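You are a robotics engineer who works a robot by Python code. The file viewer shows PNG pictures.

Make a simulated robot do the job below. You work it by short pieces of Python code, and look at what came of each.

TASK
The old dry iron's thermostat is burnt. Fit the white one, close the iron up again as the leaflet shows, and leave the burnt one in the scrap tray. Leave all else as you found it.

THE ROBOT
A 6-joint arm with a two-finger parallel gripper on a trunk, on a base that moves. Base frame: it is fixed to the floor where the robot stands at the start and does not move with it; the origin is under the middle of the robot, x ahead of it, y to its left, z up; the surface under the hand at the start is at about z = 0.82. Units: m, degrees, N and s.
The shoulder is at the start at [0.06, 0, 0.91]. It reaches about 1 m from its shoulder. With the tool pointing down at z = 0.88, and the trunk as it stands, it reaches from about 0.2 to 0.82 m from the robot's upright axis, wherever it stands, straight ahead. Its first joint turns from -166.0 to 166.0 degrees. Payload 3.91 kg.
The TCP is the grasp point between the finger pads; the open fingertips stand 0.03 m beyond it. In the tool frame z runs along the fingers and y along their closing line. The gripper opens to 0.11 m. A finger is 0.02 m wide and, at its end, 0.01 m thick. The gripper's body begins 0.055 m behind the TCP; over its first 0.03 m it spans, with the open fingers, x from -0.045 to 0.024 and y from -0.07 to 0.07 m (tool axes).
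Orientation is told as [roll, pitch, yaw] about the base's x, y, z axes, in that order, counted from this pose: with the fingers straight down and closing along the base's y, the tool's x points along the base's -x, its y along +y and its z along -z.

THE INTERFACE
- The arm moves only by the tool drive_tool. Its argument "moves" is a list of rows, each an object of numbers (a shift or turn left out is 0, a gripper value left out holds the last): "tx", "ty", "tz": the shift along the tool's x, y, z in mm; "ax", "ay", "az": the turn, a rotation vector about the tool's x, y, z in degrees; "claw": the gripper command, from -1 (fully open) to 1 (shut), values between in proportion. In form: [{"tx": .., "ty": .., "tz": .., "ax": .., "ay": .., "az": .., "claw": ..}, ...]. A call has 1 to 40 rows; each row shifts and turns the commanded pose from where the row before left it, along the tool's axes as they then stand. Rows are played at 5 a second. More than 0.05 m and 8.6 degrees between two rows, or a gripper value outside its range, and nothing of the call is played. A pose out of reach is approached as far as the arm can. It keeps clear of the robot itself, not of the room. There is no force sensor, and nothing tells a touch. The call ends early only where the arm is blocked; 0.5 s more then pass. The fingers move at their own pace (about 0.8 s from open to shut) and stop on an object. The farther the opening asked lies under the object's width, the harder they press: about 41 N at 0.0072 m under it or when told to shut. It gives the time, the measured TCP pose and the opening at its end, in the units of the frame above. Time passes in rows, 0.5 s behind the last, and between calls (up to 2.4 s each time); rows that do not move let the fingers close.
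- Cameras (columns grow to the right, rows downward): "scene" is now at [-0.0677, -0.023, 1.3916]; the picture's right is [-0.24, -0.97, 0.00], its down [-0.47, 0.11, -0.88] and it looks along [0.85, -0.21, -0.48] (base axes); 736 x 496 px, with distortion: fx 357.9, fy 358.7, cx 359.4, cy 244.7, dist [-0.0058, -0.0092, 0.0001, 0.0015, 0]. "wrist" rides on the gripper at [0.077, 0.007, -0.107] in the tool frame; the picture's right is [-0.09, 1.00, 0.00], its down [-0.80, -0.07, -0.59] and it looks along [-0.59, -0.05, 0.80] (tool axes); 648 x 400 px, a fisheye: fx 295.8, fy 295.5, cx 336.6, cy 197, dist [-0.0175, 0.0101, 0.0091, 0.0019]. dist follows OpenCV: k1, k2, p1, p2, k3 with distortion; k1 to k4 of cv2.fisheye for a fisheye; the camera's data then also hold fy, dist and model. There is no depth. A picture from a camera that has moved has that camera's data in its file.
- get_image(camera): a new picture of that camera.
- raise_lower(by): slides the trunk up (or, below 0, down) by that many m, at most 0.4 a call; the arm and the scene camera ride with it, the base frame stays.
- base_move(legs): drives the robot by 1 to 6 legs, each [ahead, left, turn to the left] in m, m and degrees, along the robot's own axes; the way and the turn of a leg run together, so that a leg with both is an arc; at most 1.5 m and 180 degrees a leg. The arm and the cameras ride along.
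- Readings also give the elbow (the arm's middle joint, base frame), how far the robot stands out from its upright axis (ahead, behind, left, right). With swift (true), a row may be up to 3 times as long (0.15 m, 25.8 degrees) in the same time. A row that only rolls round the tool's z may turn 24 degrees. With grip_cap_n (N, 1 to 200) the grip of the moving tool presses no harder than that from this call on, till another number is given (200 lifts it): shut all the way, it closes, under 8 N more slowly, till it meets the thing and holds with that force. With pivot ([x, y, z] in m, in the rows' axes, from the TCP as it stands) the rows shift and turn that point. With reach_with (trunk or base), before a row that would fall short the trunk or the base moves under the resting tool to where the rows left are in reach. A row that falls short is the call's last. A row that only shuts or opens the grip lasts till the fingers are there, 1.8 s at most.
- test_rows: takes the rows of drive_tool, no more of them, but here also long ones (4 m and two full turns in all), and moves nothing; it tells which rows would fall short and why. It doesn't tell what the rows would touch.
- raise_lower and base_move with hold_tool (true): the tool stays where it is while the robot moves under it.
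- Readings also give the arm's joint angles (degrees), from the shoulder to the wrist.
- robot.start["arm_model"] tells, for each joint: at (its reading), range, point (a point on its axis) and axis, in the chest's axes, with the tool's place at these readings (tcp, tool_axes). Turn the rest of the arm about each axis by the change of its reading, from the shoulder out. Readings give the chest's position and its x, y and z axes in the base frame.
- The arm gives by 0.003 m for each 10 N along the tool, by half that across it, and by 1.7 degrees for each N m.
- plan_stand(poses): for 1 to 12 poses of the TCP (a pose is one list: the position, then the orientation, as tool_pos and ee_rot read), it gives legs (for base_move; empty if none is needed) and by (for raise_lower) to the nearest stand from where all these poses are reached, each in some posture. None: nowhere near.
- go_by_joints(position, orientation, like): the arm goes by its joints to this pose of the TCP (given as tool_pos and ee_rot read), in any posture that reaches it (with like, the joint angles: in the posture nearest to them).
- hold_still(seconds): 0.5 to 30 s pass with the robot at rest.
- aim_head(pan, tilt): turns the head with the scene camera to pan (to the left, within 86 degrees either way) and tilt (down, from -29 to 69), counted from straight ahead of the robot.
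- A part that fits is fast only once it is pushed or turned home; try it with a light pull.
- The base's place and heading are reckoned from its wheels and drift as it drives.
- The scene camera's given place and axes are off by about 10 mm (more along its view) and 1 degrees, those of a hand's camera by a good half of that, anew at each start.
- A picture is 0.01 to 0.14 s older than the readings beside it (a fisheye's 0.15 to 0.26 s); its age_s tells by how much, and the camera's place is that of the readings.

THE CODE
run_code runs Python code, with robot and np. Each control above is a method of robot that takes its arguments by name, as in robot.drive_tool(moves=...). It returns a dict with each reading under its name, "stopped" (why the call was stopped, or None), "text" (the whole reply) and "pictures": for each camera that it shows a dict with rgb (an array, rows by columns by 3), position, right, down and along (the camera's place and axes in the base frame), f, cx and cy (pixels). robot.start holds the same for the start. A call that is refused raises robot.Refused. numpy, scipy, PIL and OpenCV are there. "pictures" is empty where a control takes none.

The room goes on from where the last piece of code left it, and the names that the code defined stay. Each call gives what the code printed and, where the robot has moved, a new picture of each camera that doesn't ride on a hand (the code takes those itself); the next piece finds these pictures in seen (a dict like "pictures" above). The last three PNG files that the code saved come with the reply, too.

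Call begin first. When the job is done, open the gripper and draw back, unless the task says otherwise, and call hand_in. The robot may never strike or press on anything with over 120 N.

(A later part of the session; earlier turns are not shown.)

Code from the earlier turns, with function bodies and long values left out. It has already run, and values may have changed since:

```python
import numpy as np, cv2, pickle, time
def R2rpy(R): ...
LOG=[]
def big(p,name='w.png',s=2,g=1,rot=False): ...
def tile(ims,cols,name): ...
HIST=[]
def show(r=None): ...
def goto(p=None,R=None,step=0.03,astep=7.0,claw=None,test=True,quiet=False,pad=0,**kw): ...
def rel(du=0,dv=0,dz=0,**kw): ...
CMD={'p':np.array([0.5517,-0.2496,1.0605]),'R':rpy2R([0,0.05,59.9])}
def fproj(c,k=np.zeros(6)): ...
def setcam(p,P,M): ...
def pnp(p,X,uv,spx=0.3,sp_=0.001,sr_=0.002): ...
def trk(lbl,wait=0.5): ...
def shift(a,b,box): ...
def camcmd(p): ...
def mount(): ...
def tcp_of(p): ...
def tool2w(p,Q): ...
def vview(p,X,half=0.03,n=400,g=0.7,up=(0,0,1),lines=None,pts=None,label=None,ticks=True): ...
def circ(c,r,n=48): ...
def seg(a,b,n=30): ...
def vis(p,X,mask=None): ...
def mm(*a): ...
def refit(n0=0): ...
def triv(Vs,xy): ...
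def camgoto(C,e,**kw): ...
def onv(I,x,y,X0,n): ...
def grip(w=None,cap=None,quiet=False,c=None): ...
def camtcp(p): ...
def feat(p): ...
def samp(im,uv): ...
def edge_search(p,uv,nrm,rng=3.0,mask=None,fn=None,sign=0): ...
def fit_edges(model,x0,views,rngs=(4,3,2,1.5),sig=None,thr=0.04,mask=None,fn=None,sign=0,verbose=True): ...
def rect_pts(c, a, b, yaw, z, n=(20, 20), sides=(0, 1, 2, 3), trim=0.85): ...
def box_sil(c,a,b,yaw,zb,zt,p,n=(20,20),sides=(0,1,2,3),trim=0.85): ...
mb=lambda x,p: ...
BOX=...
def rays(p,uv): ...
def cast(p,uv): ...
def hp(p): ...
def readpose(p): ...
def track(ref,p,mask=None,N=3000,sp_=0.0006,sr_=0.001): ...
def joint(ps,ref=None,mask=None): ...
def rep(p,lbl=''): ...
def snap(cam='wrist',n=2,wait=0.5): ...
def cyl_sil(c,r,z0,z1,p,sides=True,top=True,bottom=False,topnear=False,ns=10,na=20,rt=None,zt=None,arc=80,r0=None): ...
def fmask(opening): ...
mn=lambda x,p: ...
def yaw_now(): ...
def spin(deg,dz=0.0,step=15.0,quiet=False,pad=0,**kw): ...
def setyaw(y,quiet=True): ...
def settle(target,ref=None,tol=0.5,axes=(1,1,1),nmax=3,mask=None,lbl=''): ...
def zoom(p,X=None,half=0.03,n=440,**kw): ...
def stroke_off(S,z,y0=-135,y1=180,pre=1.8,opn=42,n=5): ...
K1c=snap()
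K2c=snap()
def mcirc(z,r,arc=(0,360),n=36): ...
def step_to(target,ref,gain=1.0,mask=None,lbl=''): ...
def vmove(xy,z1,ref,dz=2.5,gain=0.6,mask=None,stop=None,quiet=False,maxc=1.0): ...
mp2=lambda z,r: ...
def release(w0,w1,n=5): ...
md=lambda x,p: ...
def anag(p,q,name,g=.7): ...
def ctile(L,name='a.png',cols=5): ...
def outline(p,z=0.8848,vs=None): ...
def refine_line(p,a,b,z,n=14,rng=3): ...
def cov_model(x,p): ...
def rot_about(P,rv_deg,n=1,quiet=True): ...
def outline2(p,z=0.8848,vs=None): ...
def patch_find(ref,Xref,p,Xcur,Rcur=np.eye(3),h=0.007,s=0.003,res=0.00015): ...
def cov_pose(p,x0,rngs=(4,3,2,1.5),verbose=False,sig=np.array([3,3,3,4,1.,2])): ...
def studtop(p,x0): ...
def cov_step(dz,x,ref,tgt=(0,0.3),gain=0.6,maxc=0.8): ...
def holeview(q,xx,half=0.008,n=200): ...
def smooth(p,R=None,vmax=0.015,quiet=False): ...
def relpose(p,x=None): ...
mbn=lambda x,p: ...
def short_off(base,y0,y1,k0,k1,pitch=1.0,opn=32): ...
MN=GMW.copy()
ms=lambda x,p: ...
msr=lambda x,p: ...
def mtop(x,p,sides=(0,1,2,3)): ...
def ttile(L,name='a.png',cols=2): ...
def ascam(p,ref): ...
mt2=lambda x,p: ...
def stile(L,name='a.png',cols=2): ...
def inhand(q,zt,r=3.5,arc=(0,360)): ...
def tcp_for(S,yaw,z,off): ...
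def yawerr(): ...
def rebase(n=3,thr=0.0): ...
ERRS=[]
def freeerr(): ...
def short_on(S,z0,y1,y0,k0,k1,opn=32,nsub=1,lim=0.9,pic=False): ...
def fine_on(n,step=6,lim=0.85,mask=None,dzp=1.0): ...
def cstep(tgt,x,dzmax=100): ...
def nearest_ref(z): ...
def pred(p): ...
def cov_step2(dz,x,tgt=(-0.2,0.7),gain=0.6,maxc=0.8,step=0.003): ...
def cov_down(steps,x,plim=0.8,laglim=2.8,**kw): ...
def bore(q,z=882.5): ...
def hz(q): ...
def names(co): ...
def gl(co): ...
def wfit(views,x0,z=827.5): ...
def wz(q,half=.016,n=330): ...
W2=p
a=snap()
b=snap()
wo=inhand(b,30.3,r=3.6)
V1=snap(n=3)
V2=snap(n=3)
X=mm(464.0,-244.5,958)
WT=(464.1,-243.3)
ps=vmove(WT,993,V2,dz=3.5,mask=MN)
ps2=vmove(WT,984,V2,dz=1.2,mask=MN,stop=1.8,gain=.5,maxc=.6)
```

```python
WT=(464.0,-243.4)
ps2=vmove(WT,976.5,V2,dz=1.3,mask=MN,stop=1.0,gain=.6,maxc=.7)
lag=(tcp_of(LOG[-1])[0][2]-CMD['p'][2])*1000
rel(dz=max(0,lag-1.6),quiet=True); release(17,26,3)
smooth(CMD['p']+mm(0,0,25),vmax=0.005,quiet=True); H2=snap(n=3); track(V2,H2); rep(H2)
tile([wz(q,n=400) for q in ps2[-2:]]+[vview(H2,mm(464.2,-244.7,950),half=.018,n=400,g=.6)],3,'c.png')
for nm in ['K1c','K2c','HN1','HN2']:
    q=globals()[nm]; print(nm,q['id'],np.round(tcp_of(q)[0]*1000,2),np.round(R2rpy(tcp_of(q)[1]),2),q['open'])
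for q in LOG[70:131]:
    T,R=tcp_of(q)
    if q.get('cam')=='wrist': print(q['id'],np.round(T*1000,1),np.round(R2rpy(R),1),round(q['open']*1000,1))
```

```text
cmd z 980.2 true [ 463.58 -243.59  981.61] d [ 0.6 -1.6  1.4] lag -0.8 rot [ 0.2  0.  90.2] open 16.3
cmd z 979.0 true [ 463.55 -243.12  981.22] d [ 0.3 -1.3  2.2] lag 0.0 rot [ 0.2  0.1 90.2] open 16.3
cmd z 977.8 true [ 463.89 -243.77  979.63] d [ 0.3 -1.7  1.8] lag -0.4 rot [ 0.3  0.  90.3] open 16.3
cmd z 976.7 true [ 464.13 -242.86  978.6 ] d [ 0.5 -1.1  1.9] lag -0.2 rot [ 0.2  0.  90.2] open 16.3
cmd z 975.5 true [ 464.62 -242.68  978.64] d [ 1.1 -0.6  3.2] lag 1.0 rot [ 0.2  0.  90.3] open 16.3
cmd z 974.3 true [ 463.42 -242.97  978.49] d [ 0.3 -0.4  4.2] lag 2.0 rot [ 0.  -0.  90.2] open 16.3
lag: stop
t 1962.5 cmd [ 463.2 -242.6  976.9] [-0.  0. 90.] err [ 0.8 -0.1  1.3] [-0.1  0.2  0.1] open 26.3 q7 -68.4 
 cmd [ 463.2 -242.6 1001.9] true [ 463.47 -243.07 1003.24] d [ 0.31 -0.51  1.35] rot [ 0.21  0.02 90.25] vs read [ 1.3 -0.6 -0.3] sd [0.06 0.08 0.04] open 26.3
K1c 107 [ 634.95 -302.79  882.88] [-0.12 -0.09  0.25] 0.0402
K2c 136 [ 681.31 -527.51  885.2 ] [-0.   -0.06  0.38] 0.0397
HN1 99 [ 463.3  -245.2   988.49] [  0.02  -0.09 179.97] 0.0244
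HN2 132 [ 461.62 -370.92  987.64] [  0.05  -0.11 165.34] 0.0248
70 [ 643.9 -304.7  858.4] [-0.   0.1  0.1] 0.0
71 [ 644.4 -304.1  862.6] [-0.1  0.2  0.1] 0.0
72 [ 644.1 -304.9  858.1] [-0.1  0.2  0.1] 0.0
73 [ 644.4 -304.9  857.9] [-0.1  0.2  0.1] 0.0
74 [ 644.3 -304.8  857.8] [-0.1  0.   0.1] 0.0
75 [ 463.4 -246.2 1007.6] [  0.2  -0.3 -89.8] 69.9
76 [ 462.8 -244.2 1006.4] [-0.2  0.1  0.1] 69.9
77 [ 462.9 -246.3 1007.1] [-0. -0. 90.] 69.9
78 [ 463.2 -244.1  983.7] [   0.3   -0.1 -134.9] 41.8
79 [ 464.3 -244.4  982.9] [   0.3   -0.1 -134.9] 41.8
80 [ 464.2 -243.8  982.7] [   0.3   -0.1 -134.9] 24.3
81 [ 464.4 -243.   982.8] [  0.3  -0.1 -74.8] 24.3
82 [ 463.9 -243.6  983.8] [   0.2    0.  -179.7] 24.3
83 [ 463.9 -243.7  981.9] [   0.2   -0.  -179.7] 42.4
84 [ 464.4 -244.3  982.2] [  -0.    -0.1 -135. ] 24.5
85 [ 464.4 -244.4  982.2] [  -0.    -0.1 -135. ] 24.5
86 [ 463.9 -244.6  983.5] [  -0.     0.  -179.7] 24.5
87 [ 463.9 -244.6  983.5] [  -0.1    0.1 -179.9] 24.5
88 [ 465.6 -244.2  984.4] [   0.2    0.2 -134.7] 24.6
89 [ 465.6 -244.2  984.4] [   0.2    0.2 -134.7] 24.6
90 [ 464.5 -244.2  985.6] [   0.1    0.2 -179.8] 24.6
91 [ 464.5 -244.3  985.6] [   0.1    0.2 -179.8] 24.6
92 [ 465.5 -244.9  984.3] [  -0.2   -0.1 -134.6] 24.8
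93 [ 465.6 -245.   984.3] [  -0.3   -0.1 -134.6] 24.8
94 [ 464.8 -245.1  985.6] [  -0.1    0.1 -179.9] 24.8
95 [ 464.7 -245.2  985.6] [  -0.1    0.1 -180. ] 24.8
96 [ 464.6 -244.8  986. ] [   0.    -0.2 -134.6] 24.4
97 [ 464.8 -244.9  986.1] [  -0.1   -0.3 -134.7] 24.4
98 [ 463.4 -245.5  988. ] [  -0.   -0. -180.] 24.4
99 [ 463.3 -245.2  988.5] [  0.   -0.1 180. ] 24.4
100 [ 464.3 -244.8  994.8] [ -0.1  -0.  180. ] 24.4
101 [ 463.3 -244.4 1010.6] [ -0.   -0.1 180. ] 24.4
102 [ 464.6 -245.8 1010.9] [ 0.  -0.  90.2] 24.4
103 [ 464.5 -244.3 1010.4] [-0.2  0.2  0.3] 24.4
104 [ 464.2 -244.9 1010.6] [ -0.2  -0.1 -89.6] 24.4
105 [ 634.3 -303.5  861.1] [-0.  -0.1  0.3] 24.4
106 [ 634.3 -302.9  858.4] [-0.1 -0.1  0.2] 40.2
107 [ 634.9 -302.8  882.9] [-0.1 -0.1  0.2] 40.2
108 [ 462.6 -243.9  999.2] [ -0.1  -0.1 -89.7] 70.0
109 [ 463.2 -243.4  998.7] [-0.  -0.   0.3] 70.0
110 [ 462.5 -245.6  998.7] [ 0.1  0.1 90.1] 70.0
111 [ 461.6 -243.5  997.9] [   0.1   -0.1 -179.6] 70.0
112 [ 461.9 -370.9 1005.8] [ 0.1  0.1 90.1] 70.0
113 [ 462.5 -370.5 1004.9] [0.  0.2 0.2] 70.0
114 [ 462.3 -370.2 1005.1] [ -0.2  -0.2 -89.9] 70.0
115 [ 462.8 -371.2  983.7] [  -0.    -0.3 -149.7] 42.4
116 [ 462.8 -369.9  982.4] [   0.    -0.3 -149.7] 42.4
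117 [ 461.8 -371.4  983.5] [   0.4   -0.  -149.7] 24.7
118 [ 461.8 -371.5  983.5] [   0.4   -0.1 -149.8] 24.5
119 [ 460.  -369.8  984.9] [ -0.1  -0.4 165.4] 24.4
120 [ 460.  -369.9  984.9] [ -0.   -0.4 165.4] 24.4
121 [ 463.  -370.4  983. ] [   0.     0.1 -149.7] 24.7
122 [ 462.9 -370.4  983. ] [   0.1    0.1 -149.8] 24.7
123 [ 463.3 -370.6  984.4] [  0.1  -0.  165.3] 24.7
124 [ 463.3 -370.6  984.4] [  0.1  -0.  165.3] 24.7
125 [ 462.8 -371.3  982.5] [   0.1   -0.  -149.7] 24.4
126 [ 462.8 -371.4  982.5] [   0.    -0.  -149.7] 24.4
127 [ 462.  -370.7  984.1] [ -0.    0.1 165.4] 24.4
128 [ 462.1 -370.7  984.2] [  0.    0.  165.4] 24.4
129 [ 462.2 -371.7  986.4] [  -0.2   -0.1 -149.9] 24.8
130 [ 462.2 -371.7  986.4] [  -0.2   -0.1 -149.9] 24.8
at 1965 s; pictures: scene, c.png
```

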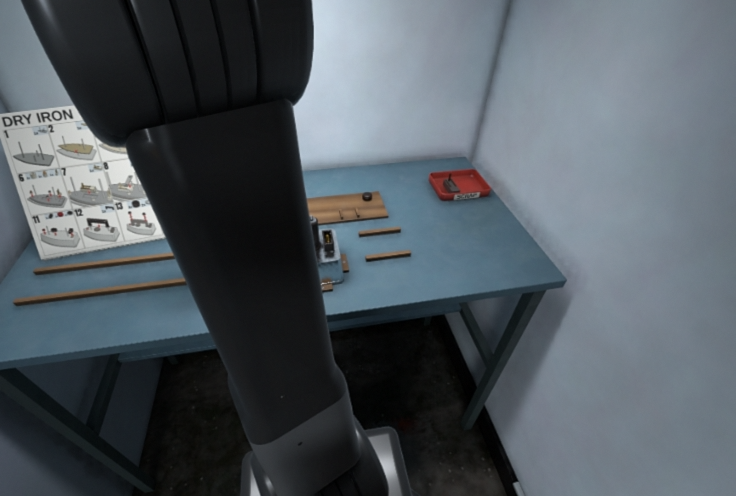

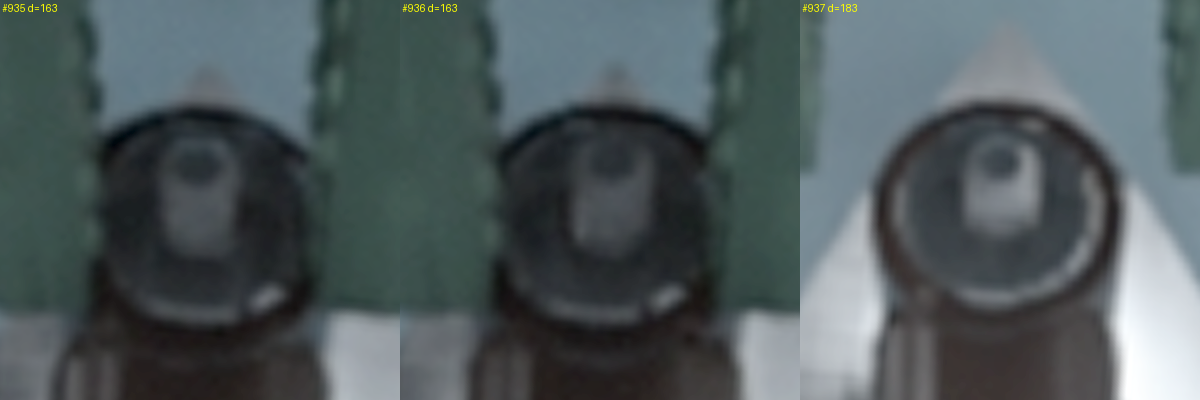

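```python
smooth(CMD['p']+mm(0,0,16),vmax=0.01,quiet=True)
grip(40,quiet=True); goto(mm(560,-300,1018),quiet=True); setyaw(0)
goto(mm(634,-303.3,1018),quiet=True); goto(mm(634,-303.3,920),quiet=True); goto(mm(634,-303.3,882),quiet=True,step=.015)
HIST[:]=HIST[-4:]; refit()
p=snap(n=2); track(K1c,p); rep(p); Kv=[p]
p=step_to(mm(634.3,-303.5,868),K1c); Kv.append(p)
p=step_to(mm(634.3,-303.5,861.1),LOG[106]); Kv.append(p)
def nz(q,n=330): return zoom(q,half=.022,n=n,g=.55)
mk=lambda x,p: cyl_sil(x[:2],x[2],951-122.4,958-122.4,p,rt=x[3],zt=x[4])
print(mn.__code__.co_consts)
tile([nz(p,440),nz(LOG[105],440),nz(LOG[106],440)],3,'c.png'); big(p,'w.png',rot=True,g=.7)
```

```text
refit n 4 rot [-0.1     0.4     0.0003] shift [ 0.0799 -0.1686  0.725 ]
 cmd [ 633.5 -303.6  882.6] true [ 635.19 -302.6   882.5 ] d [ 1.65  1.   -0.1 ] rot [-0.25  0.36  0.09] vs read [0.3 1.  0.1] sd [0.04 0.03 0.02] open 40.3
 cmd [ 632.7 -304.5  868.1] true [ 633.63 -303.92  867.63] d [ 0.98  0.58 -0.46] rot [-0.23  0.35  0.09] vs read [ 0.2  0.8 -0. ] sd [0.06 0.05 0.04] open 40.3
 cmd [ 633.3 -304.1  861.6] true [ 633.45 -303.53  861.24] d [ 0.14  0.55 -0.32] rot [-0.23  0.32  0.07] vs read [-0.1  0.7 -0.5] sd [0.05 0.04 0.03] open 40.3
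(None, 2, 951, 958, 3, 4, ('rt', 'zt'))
at 1977 s; pictures: scene, c.png, w.png
```

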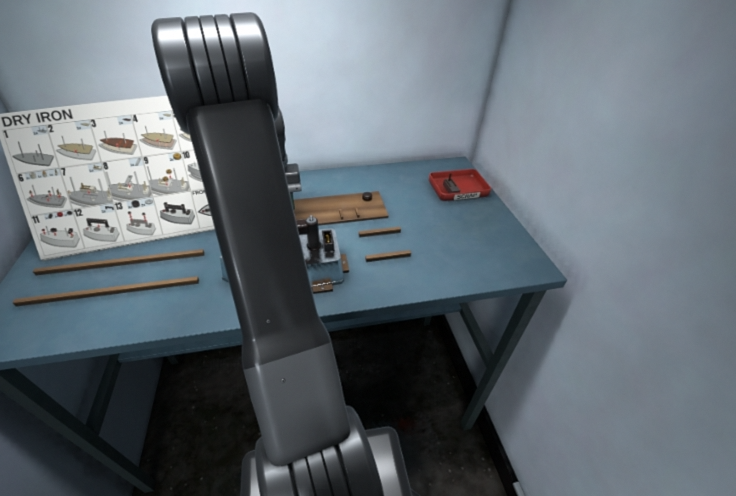

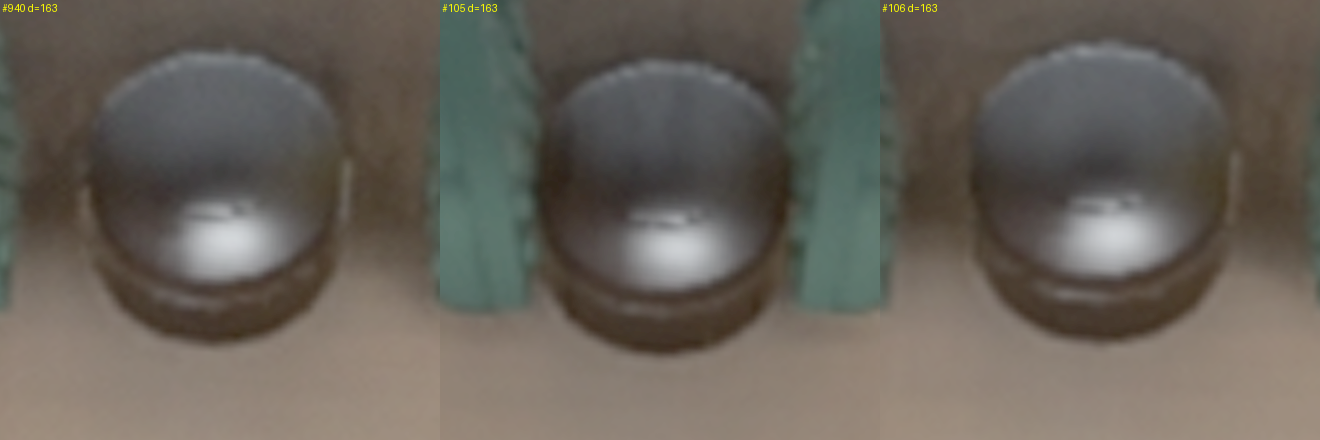

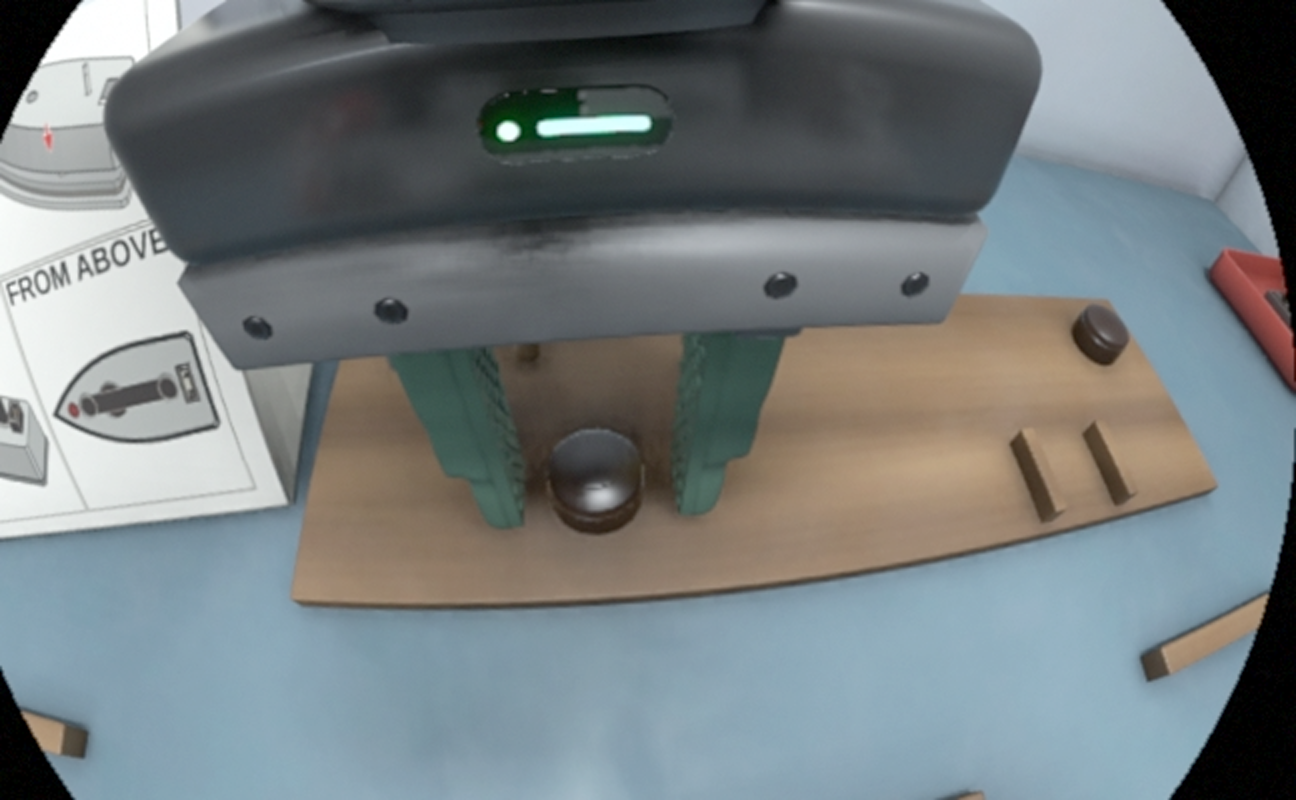

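```python
goto(CMD['p'],(0,0,0.1),quiet=True); p=snap(n=1); track(LOG[106],p); rep(p)
p=step_to(mm(634.4,-303.3,861.1),LOG[106])
import cv2
def shift(q,ref,n=440):
    A=np.asarray(nz(q,n).convert('L'),np.float32); B=np.asarray(nz(ref,n).convert('L'),np.float32)
    t=B[50:360,140:300]; r=cv2.matchTemplate(A,t,cv2.TM_CCOEFF_NORMED); _,m,_,l=cv2.minMaxLoc(r); return (l[0]-140)/10,(l[1]-50)/10,m
try: print(shift(p,LOG[105]))
except Exception as e: print(e)
tile([nz(p,440),nz(LOG[105],440)],2,'c.png')
```

```text
cmd [ 633.3 -304.1  861.6] true [ 632.89 -304.28  861.5 ] d [-0.43 -0.2  -0.07] rot [ 0.13 -0.19  0.05] vs read [-0.3  1.   0.8] sd [0.05 0.04 0.03] open 40.3
 cmd [ 634.8 -303.1  861.2] true [ 634.93 -303.29  860.75] d [ 0.1  -0.19 -0.41] rot [ 0.14 -0.18  0.06] vs read [-0.4  0.1  0.1] sd [0.05 0.04 0.03] open 40.3
(-0.5, 0.4, 0.9827629923820496)
at 1979 s; pictures: scene, c.png
```

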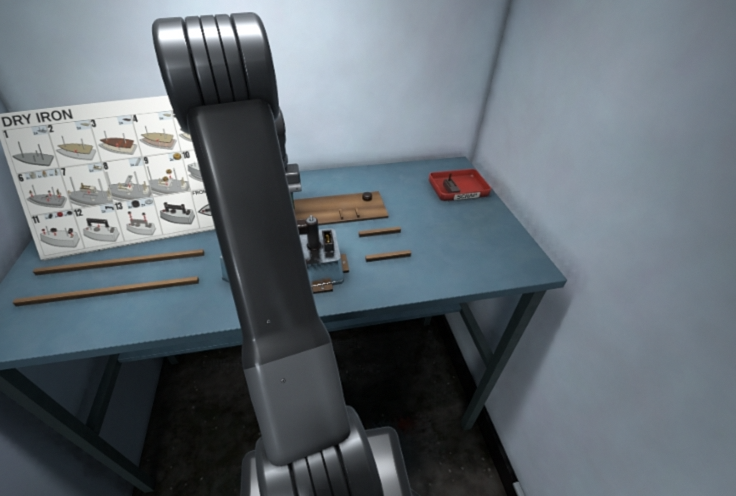

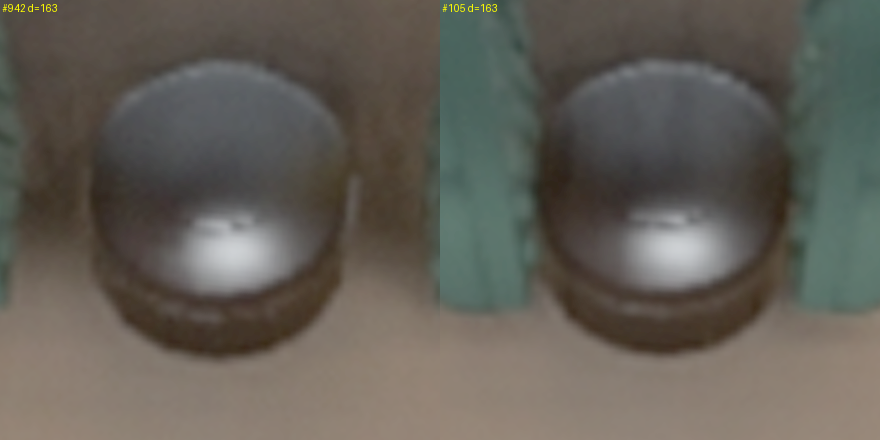

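```python
grip(28,quiet=True); grip(0); a=snap(); track(LOG[106],a,MN); rep(a); print(shift(a,LOG[105])); KH=a
rel(dz=10,step=.003,quiet=True); b=snap(); print(shift(b,LOG[105]))
del BOX['nut1']
smooth(mm(634,-303,1025),vmax=0.02,quiet=True)
smooth(mm(463.8,-244.8,1025),vmax=0.025,quiet=True); setyaw(180)
V1=snap(n=3); rep(V1)
X=mm(464.2,-244.7,958)
tile([nz(a,420),nz(V1,420),vview(V1,X,half=.014,n=420,g=.7)],3,'c.png'); big(V1,'w.png',rot=True,g=.7)
```

```text
t 1979.9 cmd [ 634.8 -303.1  861.2] [-0.   0.   0.1] err [-0.1 -0.3 -0.5] [ 0.1 -0.6 -0.1] open 24.6 q7 9.6 
 cmd [ 634.8 -303.1  861.2] true [ 634.3  -303.38  861.23] d [-0.53 -0.28  0.06] rot [ 0.01 -0.57  0.06] vs read [-0.2  0.9  0.3] sd [0.05 0.04 0.03] open 24.6
(0.1, 0.1, 0.993781566619873)
(0.2, 0.1, 0.9795894622802734)
 cmd [ 463.8 -244.8 1025. ] true [ 463.49 -246.93 1023.56] d [-0.31 -2.13 -1.44] rot [ -0.03   0.36 179.82] vs read [0. 0. 0.] sd [0. 0. 0.] open 24.6
at 1991 s; pictures: scene, c.png, w.png
```

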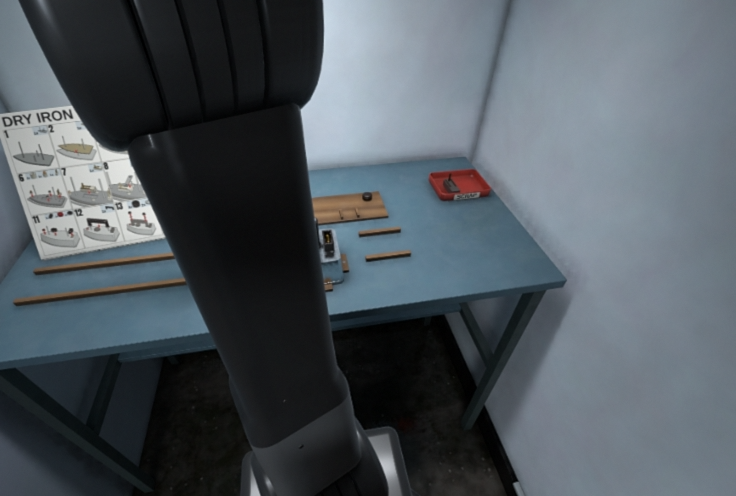

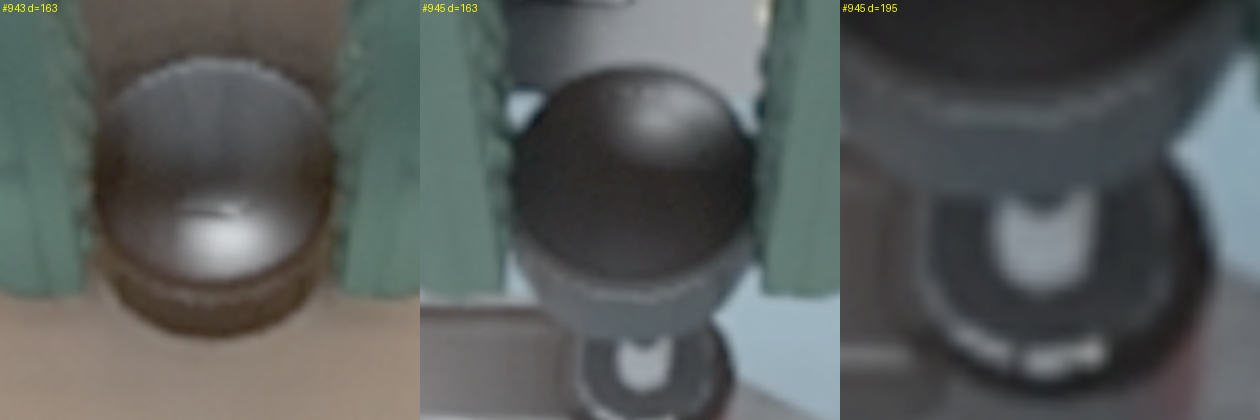

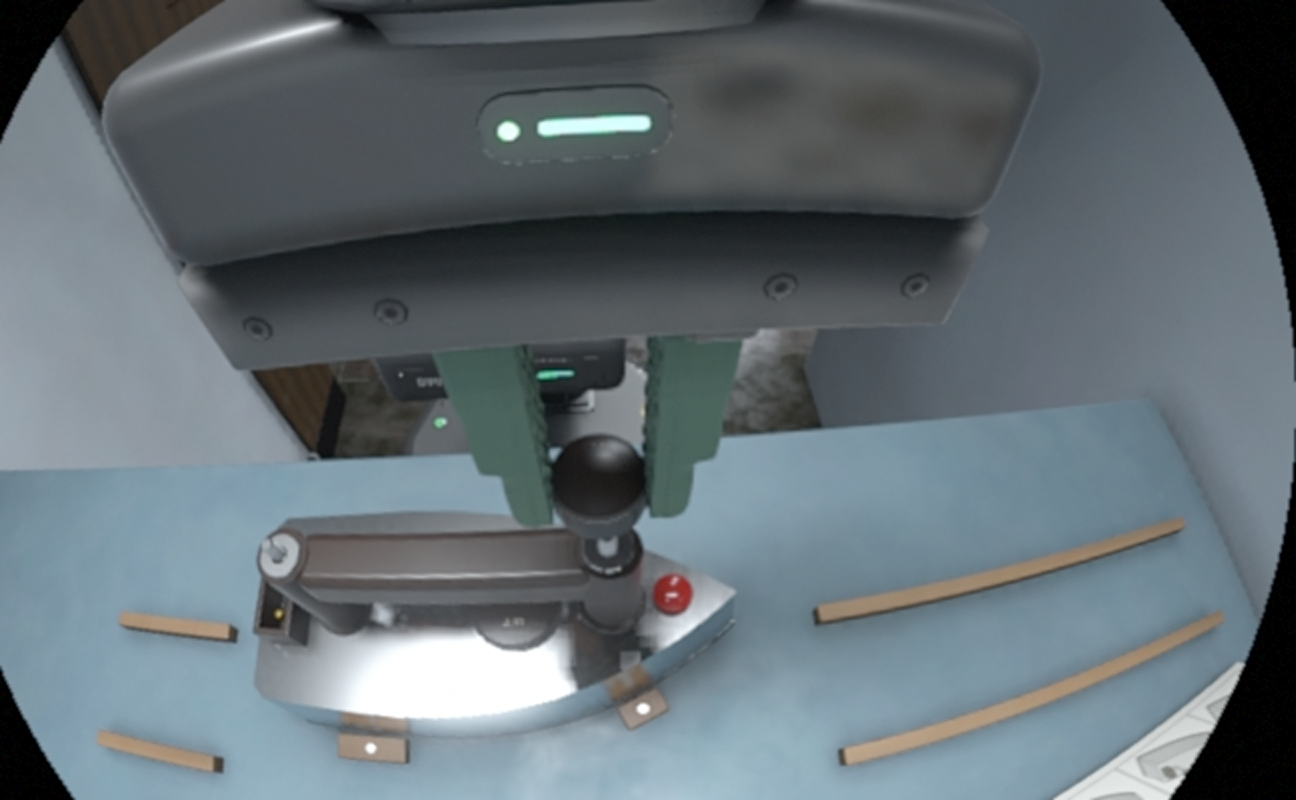

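```python
goto(mm(455,-258,1025),quiet=True); goto(mm(455,-232,1025),quiet=True); goto(mm(455,-245,1020),quiet=True)
HIST[:]=HIST[-6:]; refit(); 
goto(mm(455,-245,1020),(0,0,180),quiet=True); U0=snap(n=3); rep(U0)
goto(mm(455,-262,1020),quiet=True); U1=snap(n=3); track(U0,U1,MN); rep(U1)
goto(mm(455,-228,1020),quiet=True); U2=snap(n=3); track(U0,U2,MN); rep(U2)
goto(mm(463.6,-245.2,1020),quiet=True); U3=snap(n=3); track(U0,U3,MN); rep(U3)
X=mm(463.8,-244.7,958)
tile([vview(q,X,half=.012,n=420,g=.7) for q in [U0,U1,U2]],3,'c.png')
xp=fit_edges(mcirc(946.8,12,arc=(-100,100)),[463.8,-244.7,12,946.8],[U0,U1,U2],rngs=(4,3,2,1.5),sig=[2,2,.5,2],mask=MN)
```

```text
refit n 6 rot [ 0.0672 -0.3166  0.1002] shift [ 0.2788 -1.0517 -1.2333]
 cmd [ 455. -245. 1020.] true [ 454.73 -244.39 1019.34] d [-0.27  0.61 -0.66] rot [ -0.04  -0.03 179.94] vs read [0. 0. 0.] sd [0. 0. 0.] open 24.6
 cmd [ 455. -262. 1020.] true [ 454.07 -260.31 1020.3 ] d [-0.93  1.69  0.3 ] rot [ -0.03  -0.01 179.96] vs read [-1.   0.2 -0.1] sd [0.19 0.1  0.06] open 24.6
 cmd [ 455. -228. 1020.] true [ 454.68 -226.55 1019.3 ] d [-0.32  1.45 -0.7 ] rot [ -0.06  -0.01 179.96] vs read [0.4 0.2 0.3] sd [0.2  0.12 0.06] open 24.6
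 cmd [ 463.6 -245.2 1020. ] true [ 463.82 -242.93 1018.3 ] d [ 0.22  2.27 -1.7 ] rot [ -0.05   0.04 179.95] vs read [-0.   0.8  0.1] sd [0.19 0.1  0.06] open 24.6
fit [ 463.8 -244.7   12.   946.8] sd [2.  2.  0.5 2. ] n/med [0, 0, 0]
at 1998 s; pictures: scene, c.png
```

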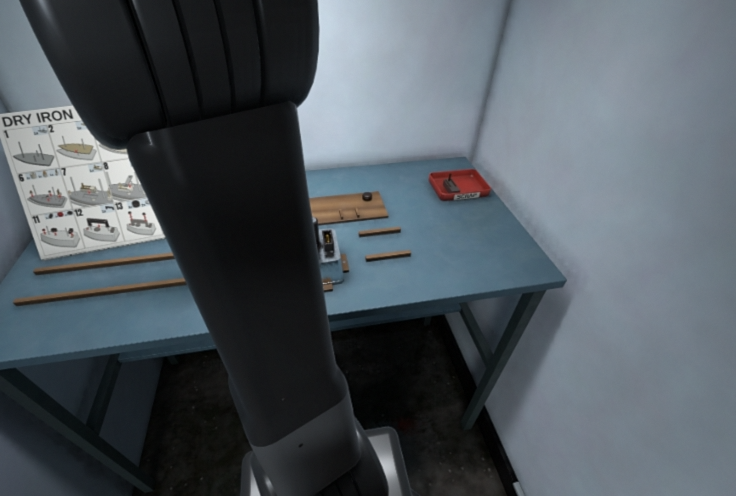

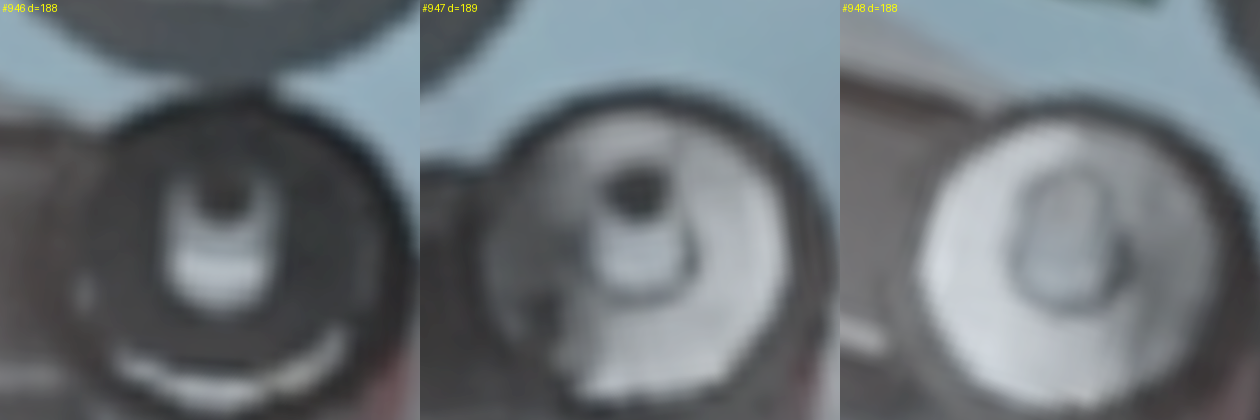

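```python
def cp(q): return dict(q)
r101=cp(LOG[101]); track(LOG[99],r101,MN); rep(r101,'101')
r100=cp(LOG[100]); track(LOG[99],r100,MN); rep(r100,'100')
r111=cp(LOG[111]); track(r100,r111,MN); rep(r111,'111')
u0=cp(U0); track(r101,u0,MN); rep(u0,'U0'); u3=cp(U3); track(r101,u3,MN); rep(u3,'U3')
print(shift(U3,LOG[101]),shift(U3,LOG[99]))
X=mm(463.8,-244.7,958)
tile([vview(q,X,half=.012,n=420,g=.7) for q in [r111,u0]]+[vview(q,mm(462.4,-370.3,958),half=.012,n=420,g=.7) for q in [u0]]+[nz(q,420) for q in [LOG[99],r101,u3]],3,'c.png')
```

```text
101 cmd [ 464.3 -244.1 1010.8] true [ 463.38 -245.42 1009.76] d [-0.92 -1.32 -1.04] rot [ -0.01  -0.1  179.97] vs read [ 0.1 -0.9 -0.9] sd [0.22 0.14 0.08] open 24.4
100 cmd [ 464.3 -244.1  995.8] true [ 464.22 -245.47  994.74] d [-0.08 -1.37 -1.06] rot [ -0.02  -0.09 179.97] vs read [ 0.  -0.6 -0.1] sd [0.17 0.09 0.05] open 24.4
111 cmd [ 463.8 -244.1  998. ] true [ 461.22 -244.67  997.58] d [-2.58 -0.57 -0.42] rot [   0.05   -0.25 -179.71] vs read [-0.1 -1.5 -0.5] sd [0.17 0.09 0.05] open 70.0
U0 cmd [ 455. -245. 1020.] true [ 454.64 -245.35 1019.17] d [-0.36 -0.35 -0.83] rot [ -0.09  -0.09 179.93] vs read [ 0.  -1.1 -0.3] sd [0.22 0.14 0.07] open 24.6
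U3 cmd [ 463.6 -245.2 1020. ] true [ 463.79 -243.96 1018.14] d [ 0.19  1.24 -1.86] rot [ -0.11  -0.05 179.94] vs read [ 0.1 -0.4 -0.2] sd [0.19 0.1  0.05] open 24.6
(-0.2, 0.0, 0.9786900281906128) (0.3, -0.2, 0.9202753305435181)
at 1998 s; pictures: c.png
```

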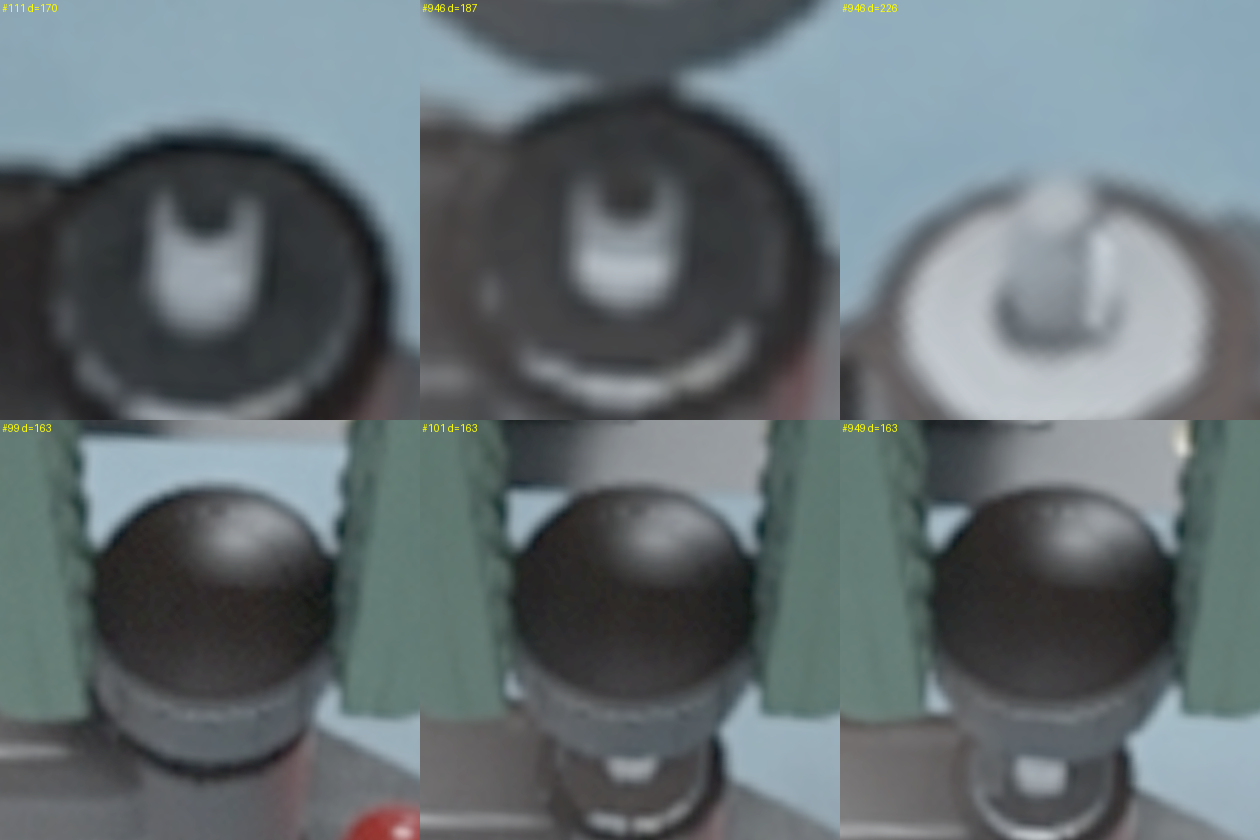

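```python
NT=(462.75,-244.3)
ps=vmove(NT,996,U3,dz=4,mask=MN); REFN=ps[-1]
ps2=vmove(NT,983,REFN,dz=1.3,mask=MN,stop=2.0,gain=.5,maxc=.6)
tile([nz(q) for q in (ps+ps2)[-8:]],4,'c.png')
```

```text
cmd z 1016.3 true [ 463.2  -244.27 1015.98] d [ 0.2  1.7 -0.3] lag 1.4 rot [ -0.1   0.  180. ] open 24.6
cmd z 1012.6 true [ 462.47 -244.89 1012.25] d [-0.2  1.1 -0.3] lag 1.4 rot [ -0.1  -0.  180. ] open 24.6
cmd z 1008.8 true [ 463.1  -244.39 1008.84] d [ 0.2  1.3 -0. ] lag 1.7 rot [ -0.  -0. 180.] open 24.6
cmd z 1005.1 true [ 462.51 -244.83 1005.49] d [-0.1  0.8  0.4] lag 2.1 rot [ -0.   0. 180.] open 24.6
cmd z 1001.4 true [ 462.25 -244.29 1002.  ] d [-0.5  1.   0.6] lag 2.3 rot [ -0.  -0. 180.] open 24.6
cmd z 997.7 true [ 462.01 -244.42  997.22] d [-1.1  0.9 -0.5] lag 1.2 rot [ -0.  -0. 180.] open 24.6
cmd z 996.4 true [ 462.74 -244.07  996.84] d [-0.7  1.2  0.4] lag 0.9 rot [ -0.  -0. 180.] open 24.6
cmd z 995.1 true [ 463.36 -245.08  994.62] d [-0.1  0.3 -0.5] lag -0.0 rot [ -0.  -0. 180.] open 24.6
cmd z 993.8 true [ 462.72 -245.59  993.01] d [-0.4 -0.6 -0.8] lag -0.3 rot [ -0.1  -0.  180. ] open 24.6
cmd z 992.5 true [ 463.49 -244.24  991.61] d [ 0.3  0.1 -0.9] lag -0.4 rot [ -0.1  -0.  180. ] open 24.6
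cmd z 991.2 true [ 463.1  -243.77  991.2 ] d [ 0.3  0.6 -0. ] lag 0.4 rot [ -0.   -0.  179.9] open 24.6
cmd z 989.9 true [ 462.7 -244.8  989.5] d [ 0.1 -0.1 -0.4] lag 0.0 rot [ -0.  -0. 180.] open 24.6
cmd z 988.6 true [ 462.89 -244.    988.51] d [ 0.2  0.4 -0.1] lag 0.3 rot [ -0.1  -0.  180. ] open 24.6
cmd z 987.4 true [ 462.22 -244.48  986.78] d [-0.4  0.1 -0.6] lag -0.1 rot [ -0.  -0. 180.] open 24.6
cmd z 986.1 true [ 462.2  -244.39  986.02] d [-0.7  0.1 -0. ] lag 0.4 rot [ -0.1   0.  180. ] open 24.3
cmd z 984.8 true [ 462.15 -244.41  986.02] d [-1.   0.   1.3] lag 1.7 rot [ -0.1   0.1 180. ] open 24.3
cmd z 983.5 true [ 462.19 -244.38  985.96] d [-1.2  0.   2.5] lag 3.0 rot [ -0.1   0.  180. ] open 24.3
lag: stop
at 2014 s; pictures: scene, c.png
```

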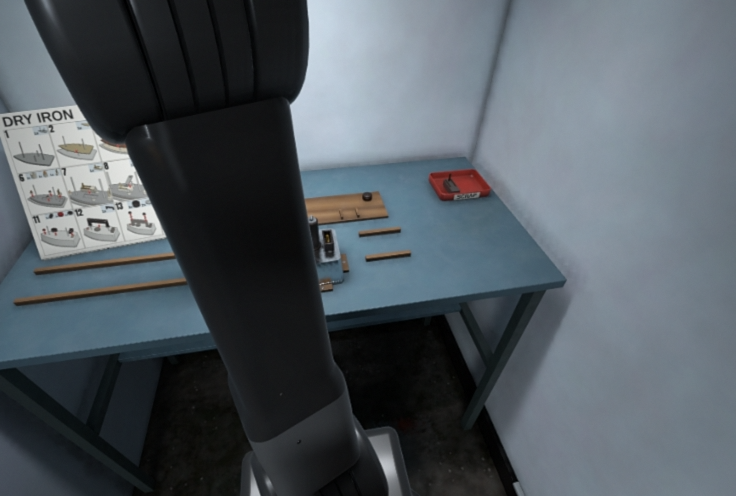

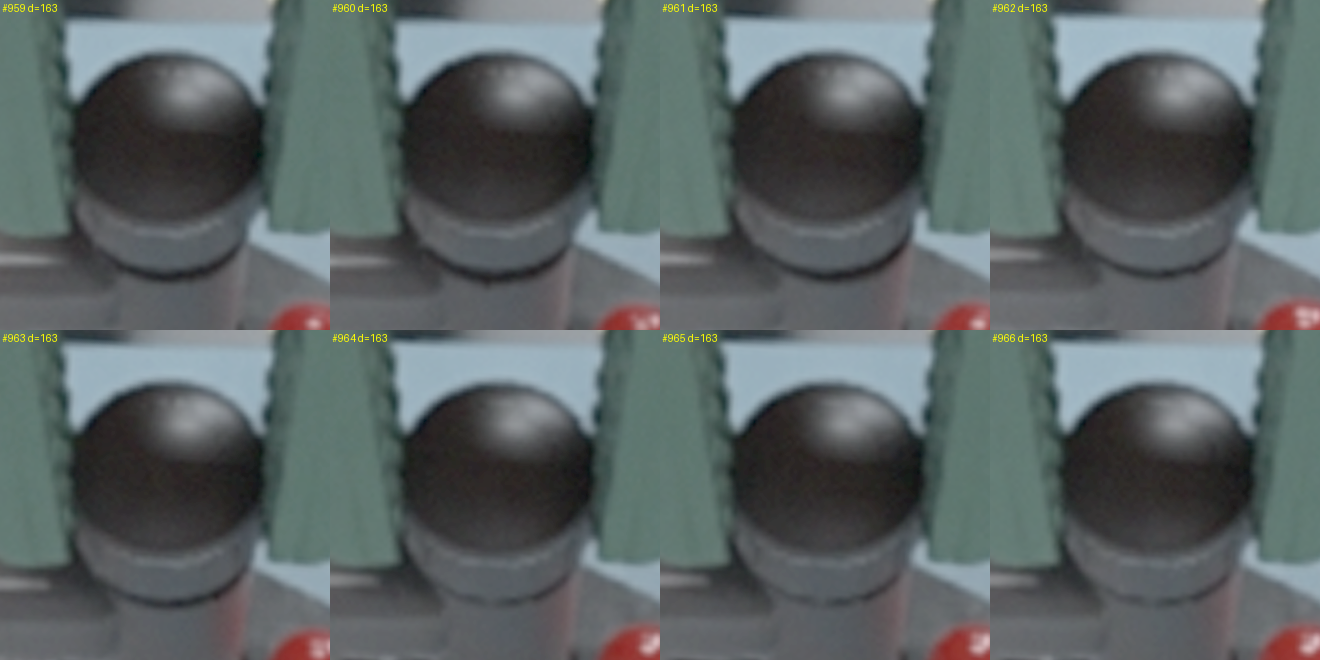

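```python
SN=np.array([462.6,-244.3]); off=np.array([0.1,-0.35,0])
goto(tcp_for(SN,180,984.6,off),quiet=True)
for y in [117,54,-9,-72,-135]:
    goto(tcp_for(SN,y,984.6-(180-y)/360,off),(0,0,y),quiet=True,astep=8.4); show()
c=snap(n=1); rel(dz=4.0,quiet=True); d=snap(n=1); track(c,d,MN); print('follows',(tcp_of(d)[0]-tcp_of(c)[0])*1000); rep(c); rep(d)
rel(dz=-2.5,quiet=True)
tile([nz(q) for q in [c,d]],3,'c.png')
```

```text
t 2016.8 cmd [ 462.2 -244.4  984.4] [  0.   0. 117.] err [0.2 1.6 0.7] [ 0.  -0.3  0.3] open 24.3 q7 -95.4 
t 2018.7 cmd [ 462.4 -244.   984.2] [ 0.  0. 54.] err [ 1.3 -0.4  1.6] [-0.  -0.2  0.1] open 24.3 q7 -32.4 
t 2020.6 cmd [ 462.8 -244.   984.1] [ 0.  0. -9.] err [ 1.2 -1.4  1.8] [-0.1 -0.1 -0. ] open 24.3 q7 30.7 
t 2022.5 cmd [ 463.  -244.3  983.9] [ -0.   0. -72.] err [ 1.  -1.   2.3] [-0.1 -0.3 -0.1] open 24.3 q7 93.9 
t 2024.4 cmd [ 462.8 -244.6  983.7] [   0.    0. -135.] err [-1.4  1.9  1.1] [-0.3  0.   0. ] open 24.3 q7 156.8 
follows [ 0.0729 -0.0693  0.0203]
 cmd [ 462.8 -244.6  983.7] true [ 462.03 -244.87  984.68] d [-0.75 -0.25  0.96] rot [   0.23   -0.16 -135.03] vs read [0. 0. 0.] sd [0. 0. 0.] open 24.3
 cmd [ 462.8 -244.6  987.7] true [ 462.1  -244.94  984.7 ] d [-0.68 -0.32 -3.02] rot [   0.16   -0.23 -135.01] vs read [ 0.1 -0.  -0. ] sd [0.1  0.08 0.03] open 24.3
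at 2026 s; pictures: scene, c.png
```

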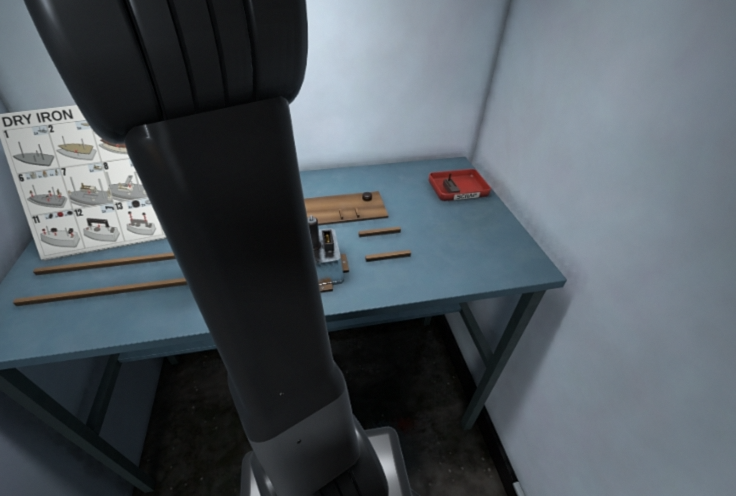

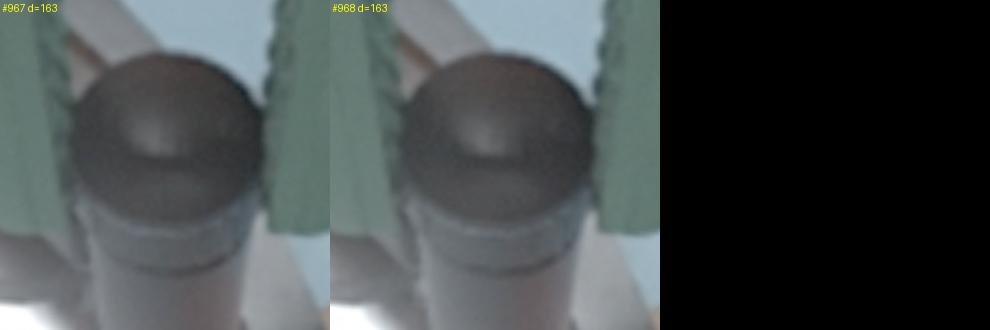

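```python
grip(40,quiet=True); ERRS[:]=[]
r=short_on((462.9,-244.4),985.9,180,-135,1,4,opn=40,nsub=3); show()
p=snap(n=2); NN4=p
tile([nz(p,440),nz(LOG[79],440)],2,'c.png')
```

```text
1 open 24.7 yaw lag [-0.3 -0.   0.3  0.1] err [-1.3  1.5  0.8] z 985.0
2 open 24.6 yaw lag [0.2 0.5 0.4 0.2] err [-1.6  0.5  0.7] z 984.0
  rebase [0. 0. 2.]
3 open 24.9 yaw lag [0.1 0.5 0.5 0.6] err [-1.   0.2  0.9] z 983.3
t 2069.6 cmd [ 462.9 -244.4  982.4] [   0.    0. -135.] err [-1.8 -0.1  2.5] [-0.2 -0.1 -0.6] open 39.7 q7 157.4
at 2070 s; pictures: scene, c.png
```

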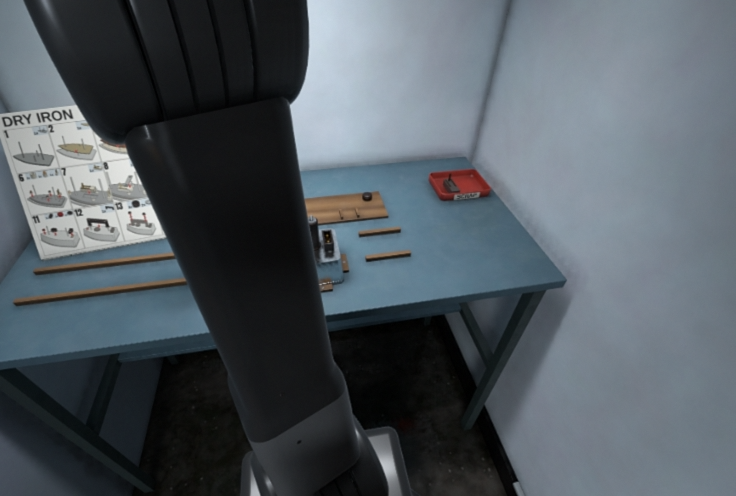

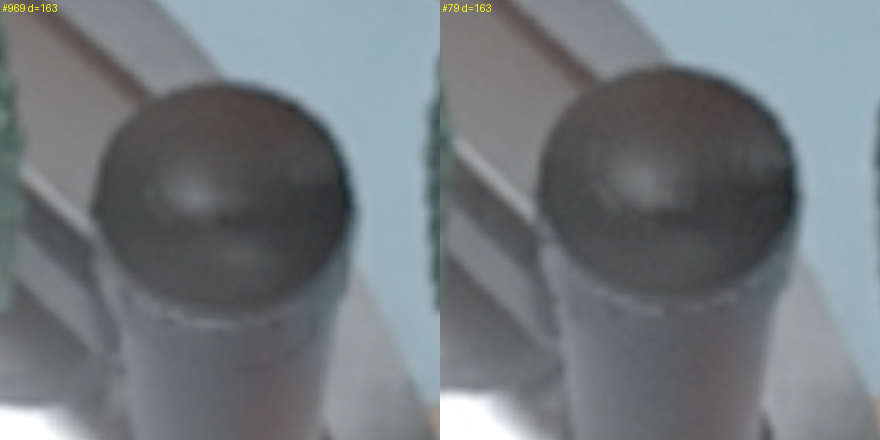

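```python
smooth(CMD['p']+mm(0,0,38),vmax=0.012,quiet=True); setyaw(0)
goto(mm(570,-385,1020),quiet=True); goto(mm(681,-526,1020),quiet=True); goto(mm(681,-526,950),quiet=True); goto(mm(681,-526,885),quiet=True,step=.02)
HIST[:]=HIST[-6:]; refit(); goto(CMD['p'],(0,0,0.3),quiet=True)
p=snap(n=2); track(K2c,p); rep(p)
p=step_to(mm(681.2,-525.8,869),K2c)
p=step_to(mm(681.2,-525.8,861.5),LOG[135])
print(shift(p,LOG[134]),shift(p,LOG[105]))
tile([nz(p,440),nz(LOG[134],440),nz(LOG[105],440)],3,'c.png')
```

```text
refit n 6 rot [-0.0688 -0.0449 -0.3333] shift [-0.3556  0.554  -0.3   ]
 cmd [ 680.  -526.1  884.9] true [ 678.82 -526.79  885.61] d [-1.22 -0.69  0.7 ] rot [-0.02 -0.    0.17] vs read [ 0.9 -0.2 -0.1] sd [0.15 0.09 0.09] open 39.7
 cmd [ 682.4 -525.1  868.3] true [ 680.99 -526.08  868.73] d [-1.43 -0.98  0.44] rot [ 0.01 -0.03  0.18] vs read [ 0.2 -0.9 -0.2] sd [0.14 0.1  0.11] open 39.7
 cmd [ 682.6 -524.8  861.1] true [ 680.72 -524.93  861.58] d [-1.91 -0.11  0.52] rot [0.   0.01 0.19] vs read [-0.4  0.  -0.5] sd [0.13 0.09 0.08] open 39.7
(0.6, -0.2, 0.974646806716919) (-1.4, 0.4, 0.9094075560569763)
at 2084 s; pictures: scene, c.png
```

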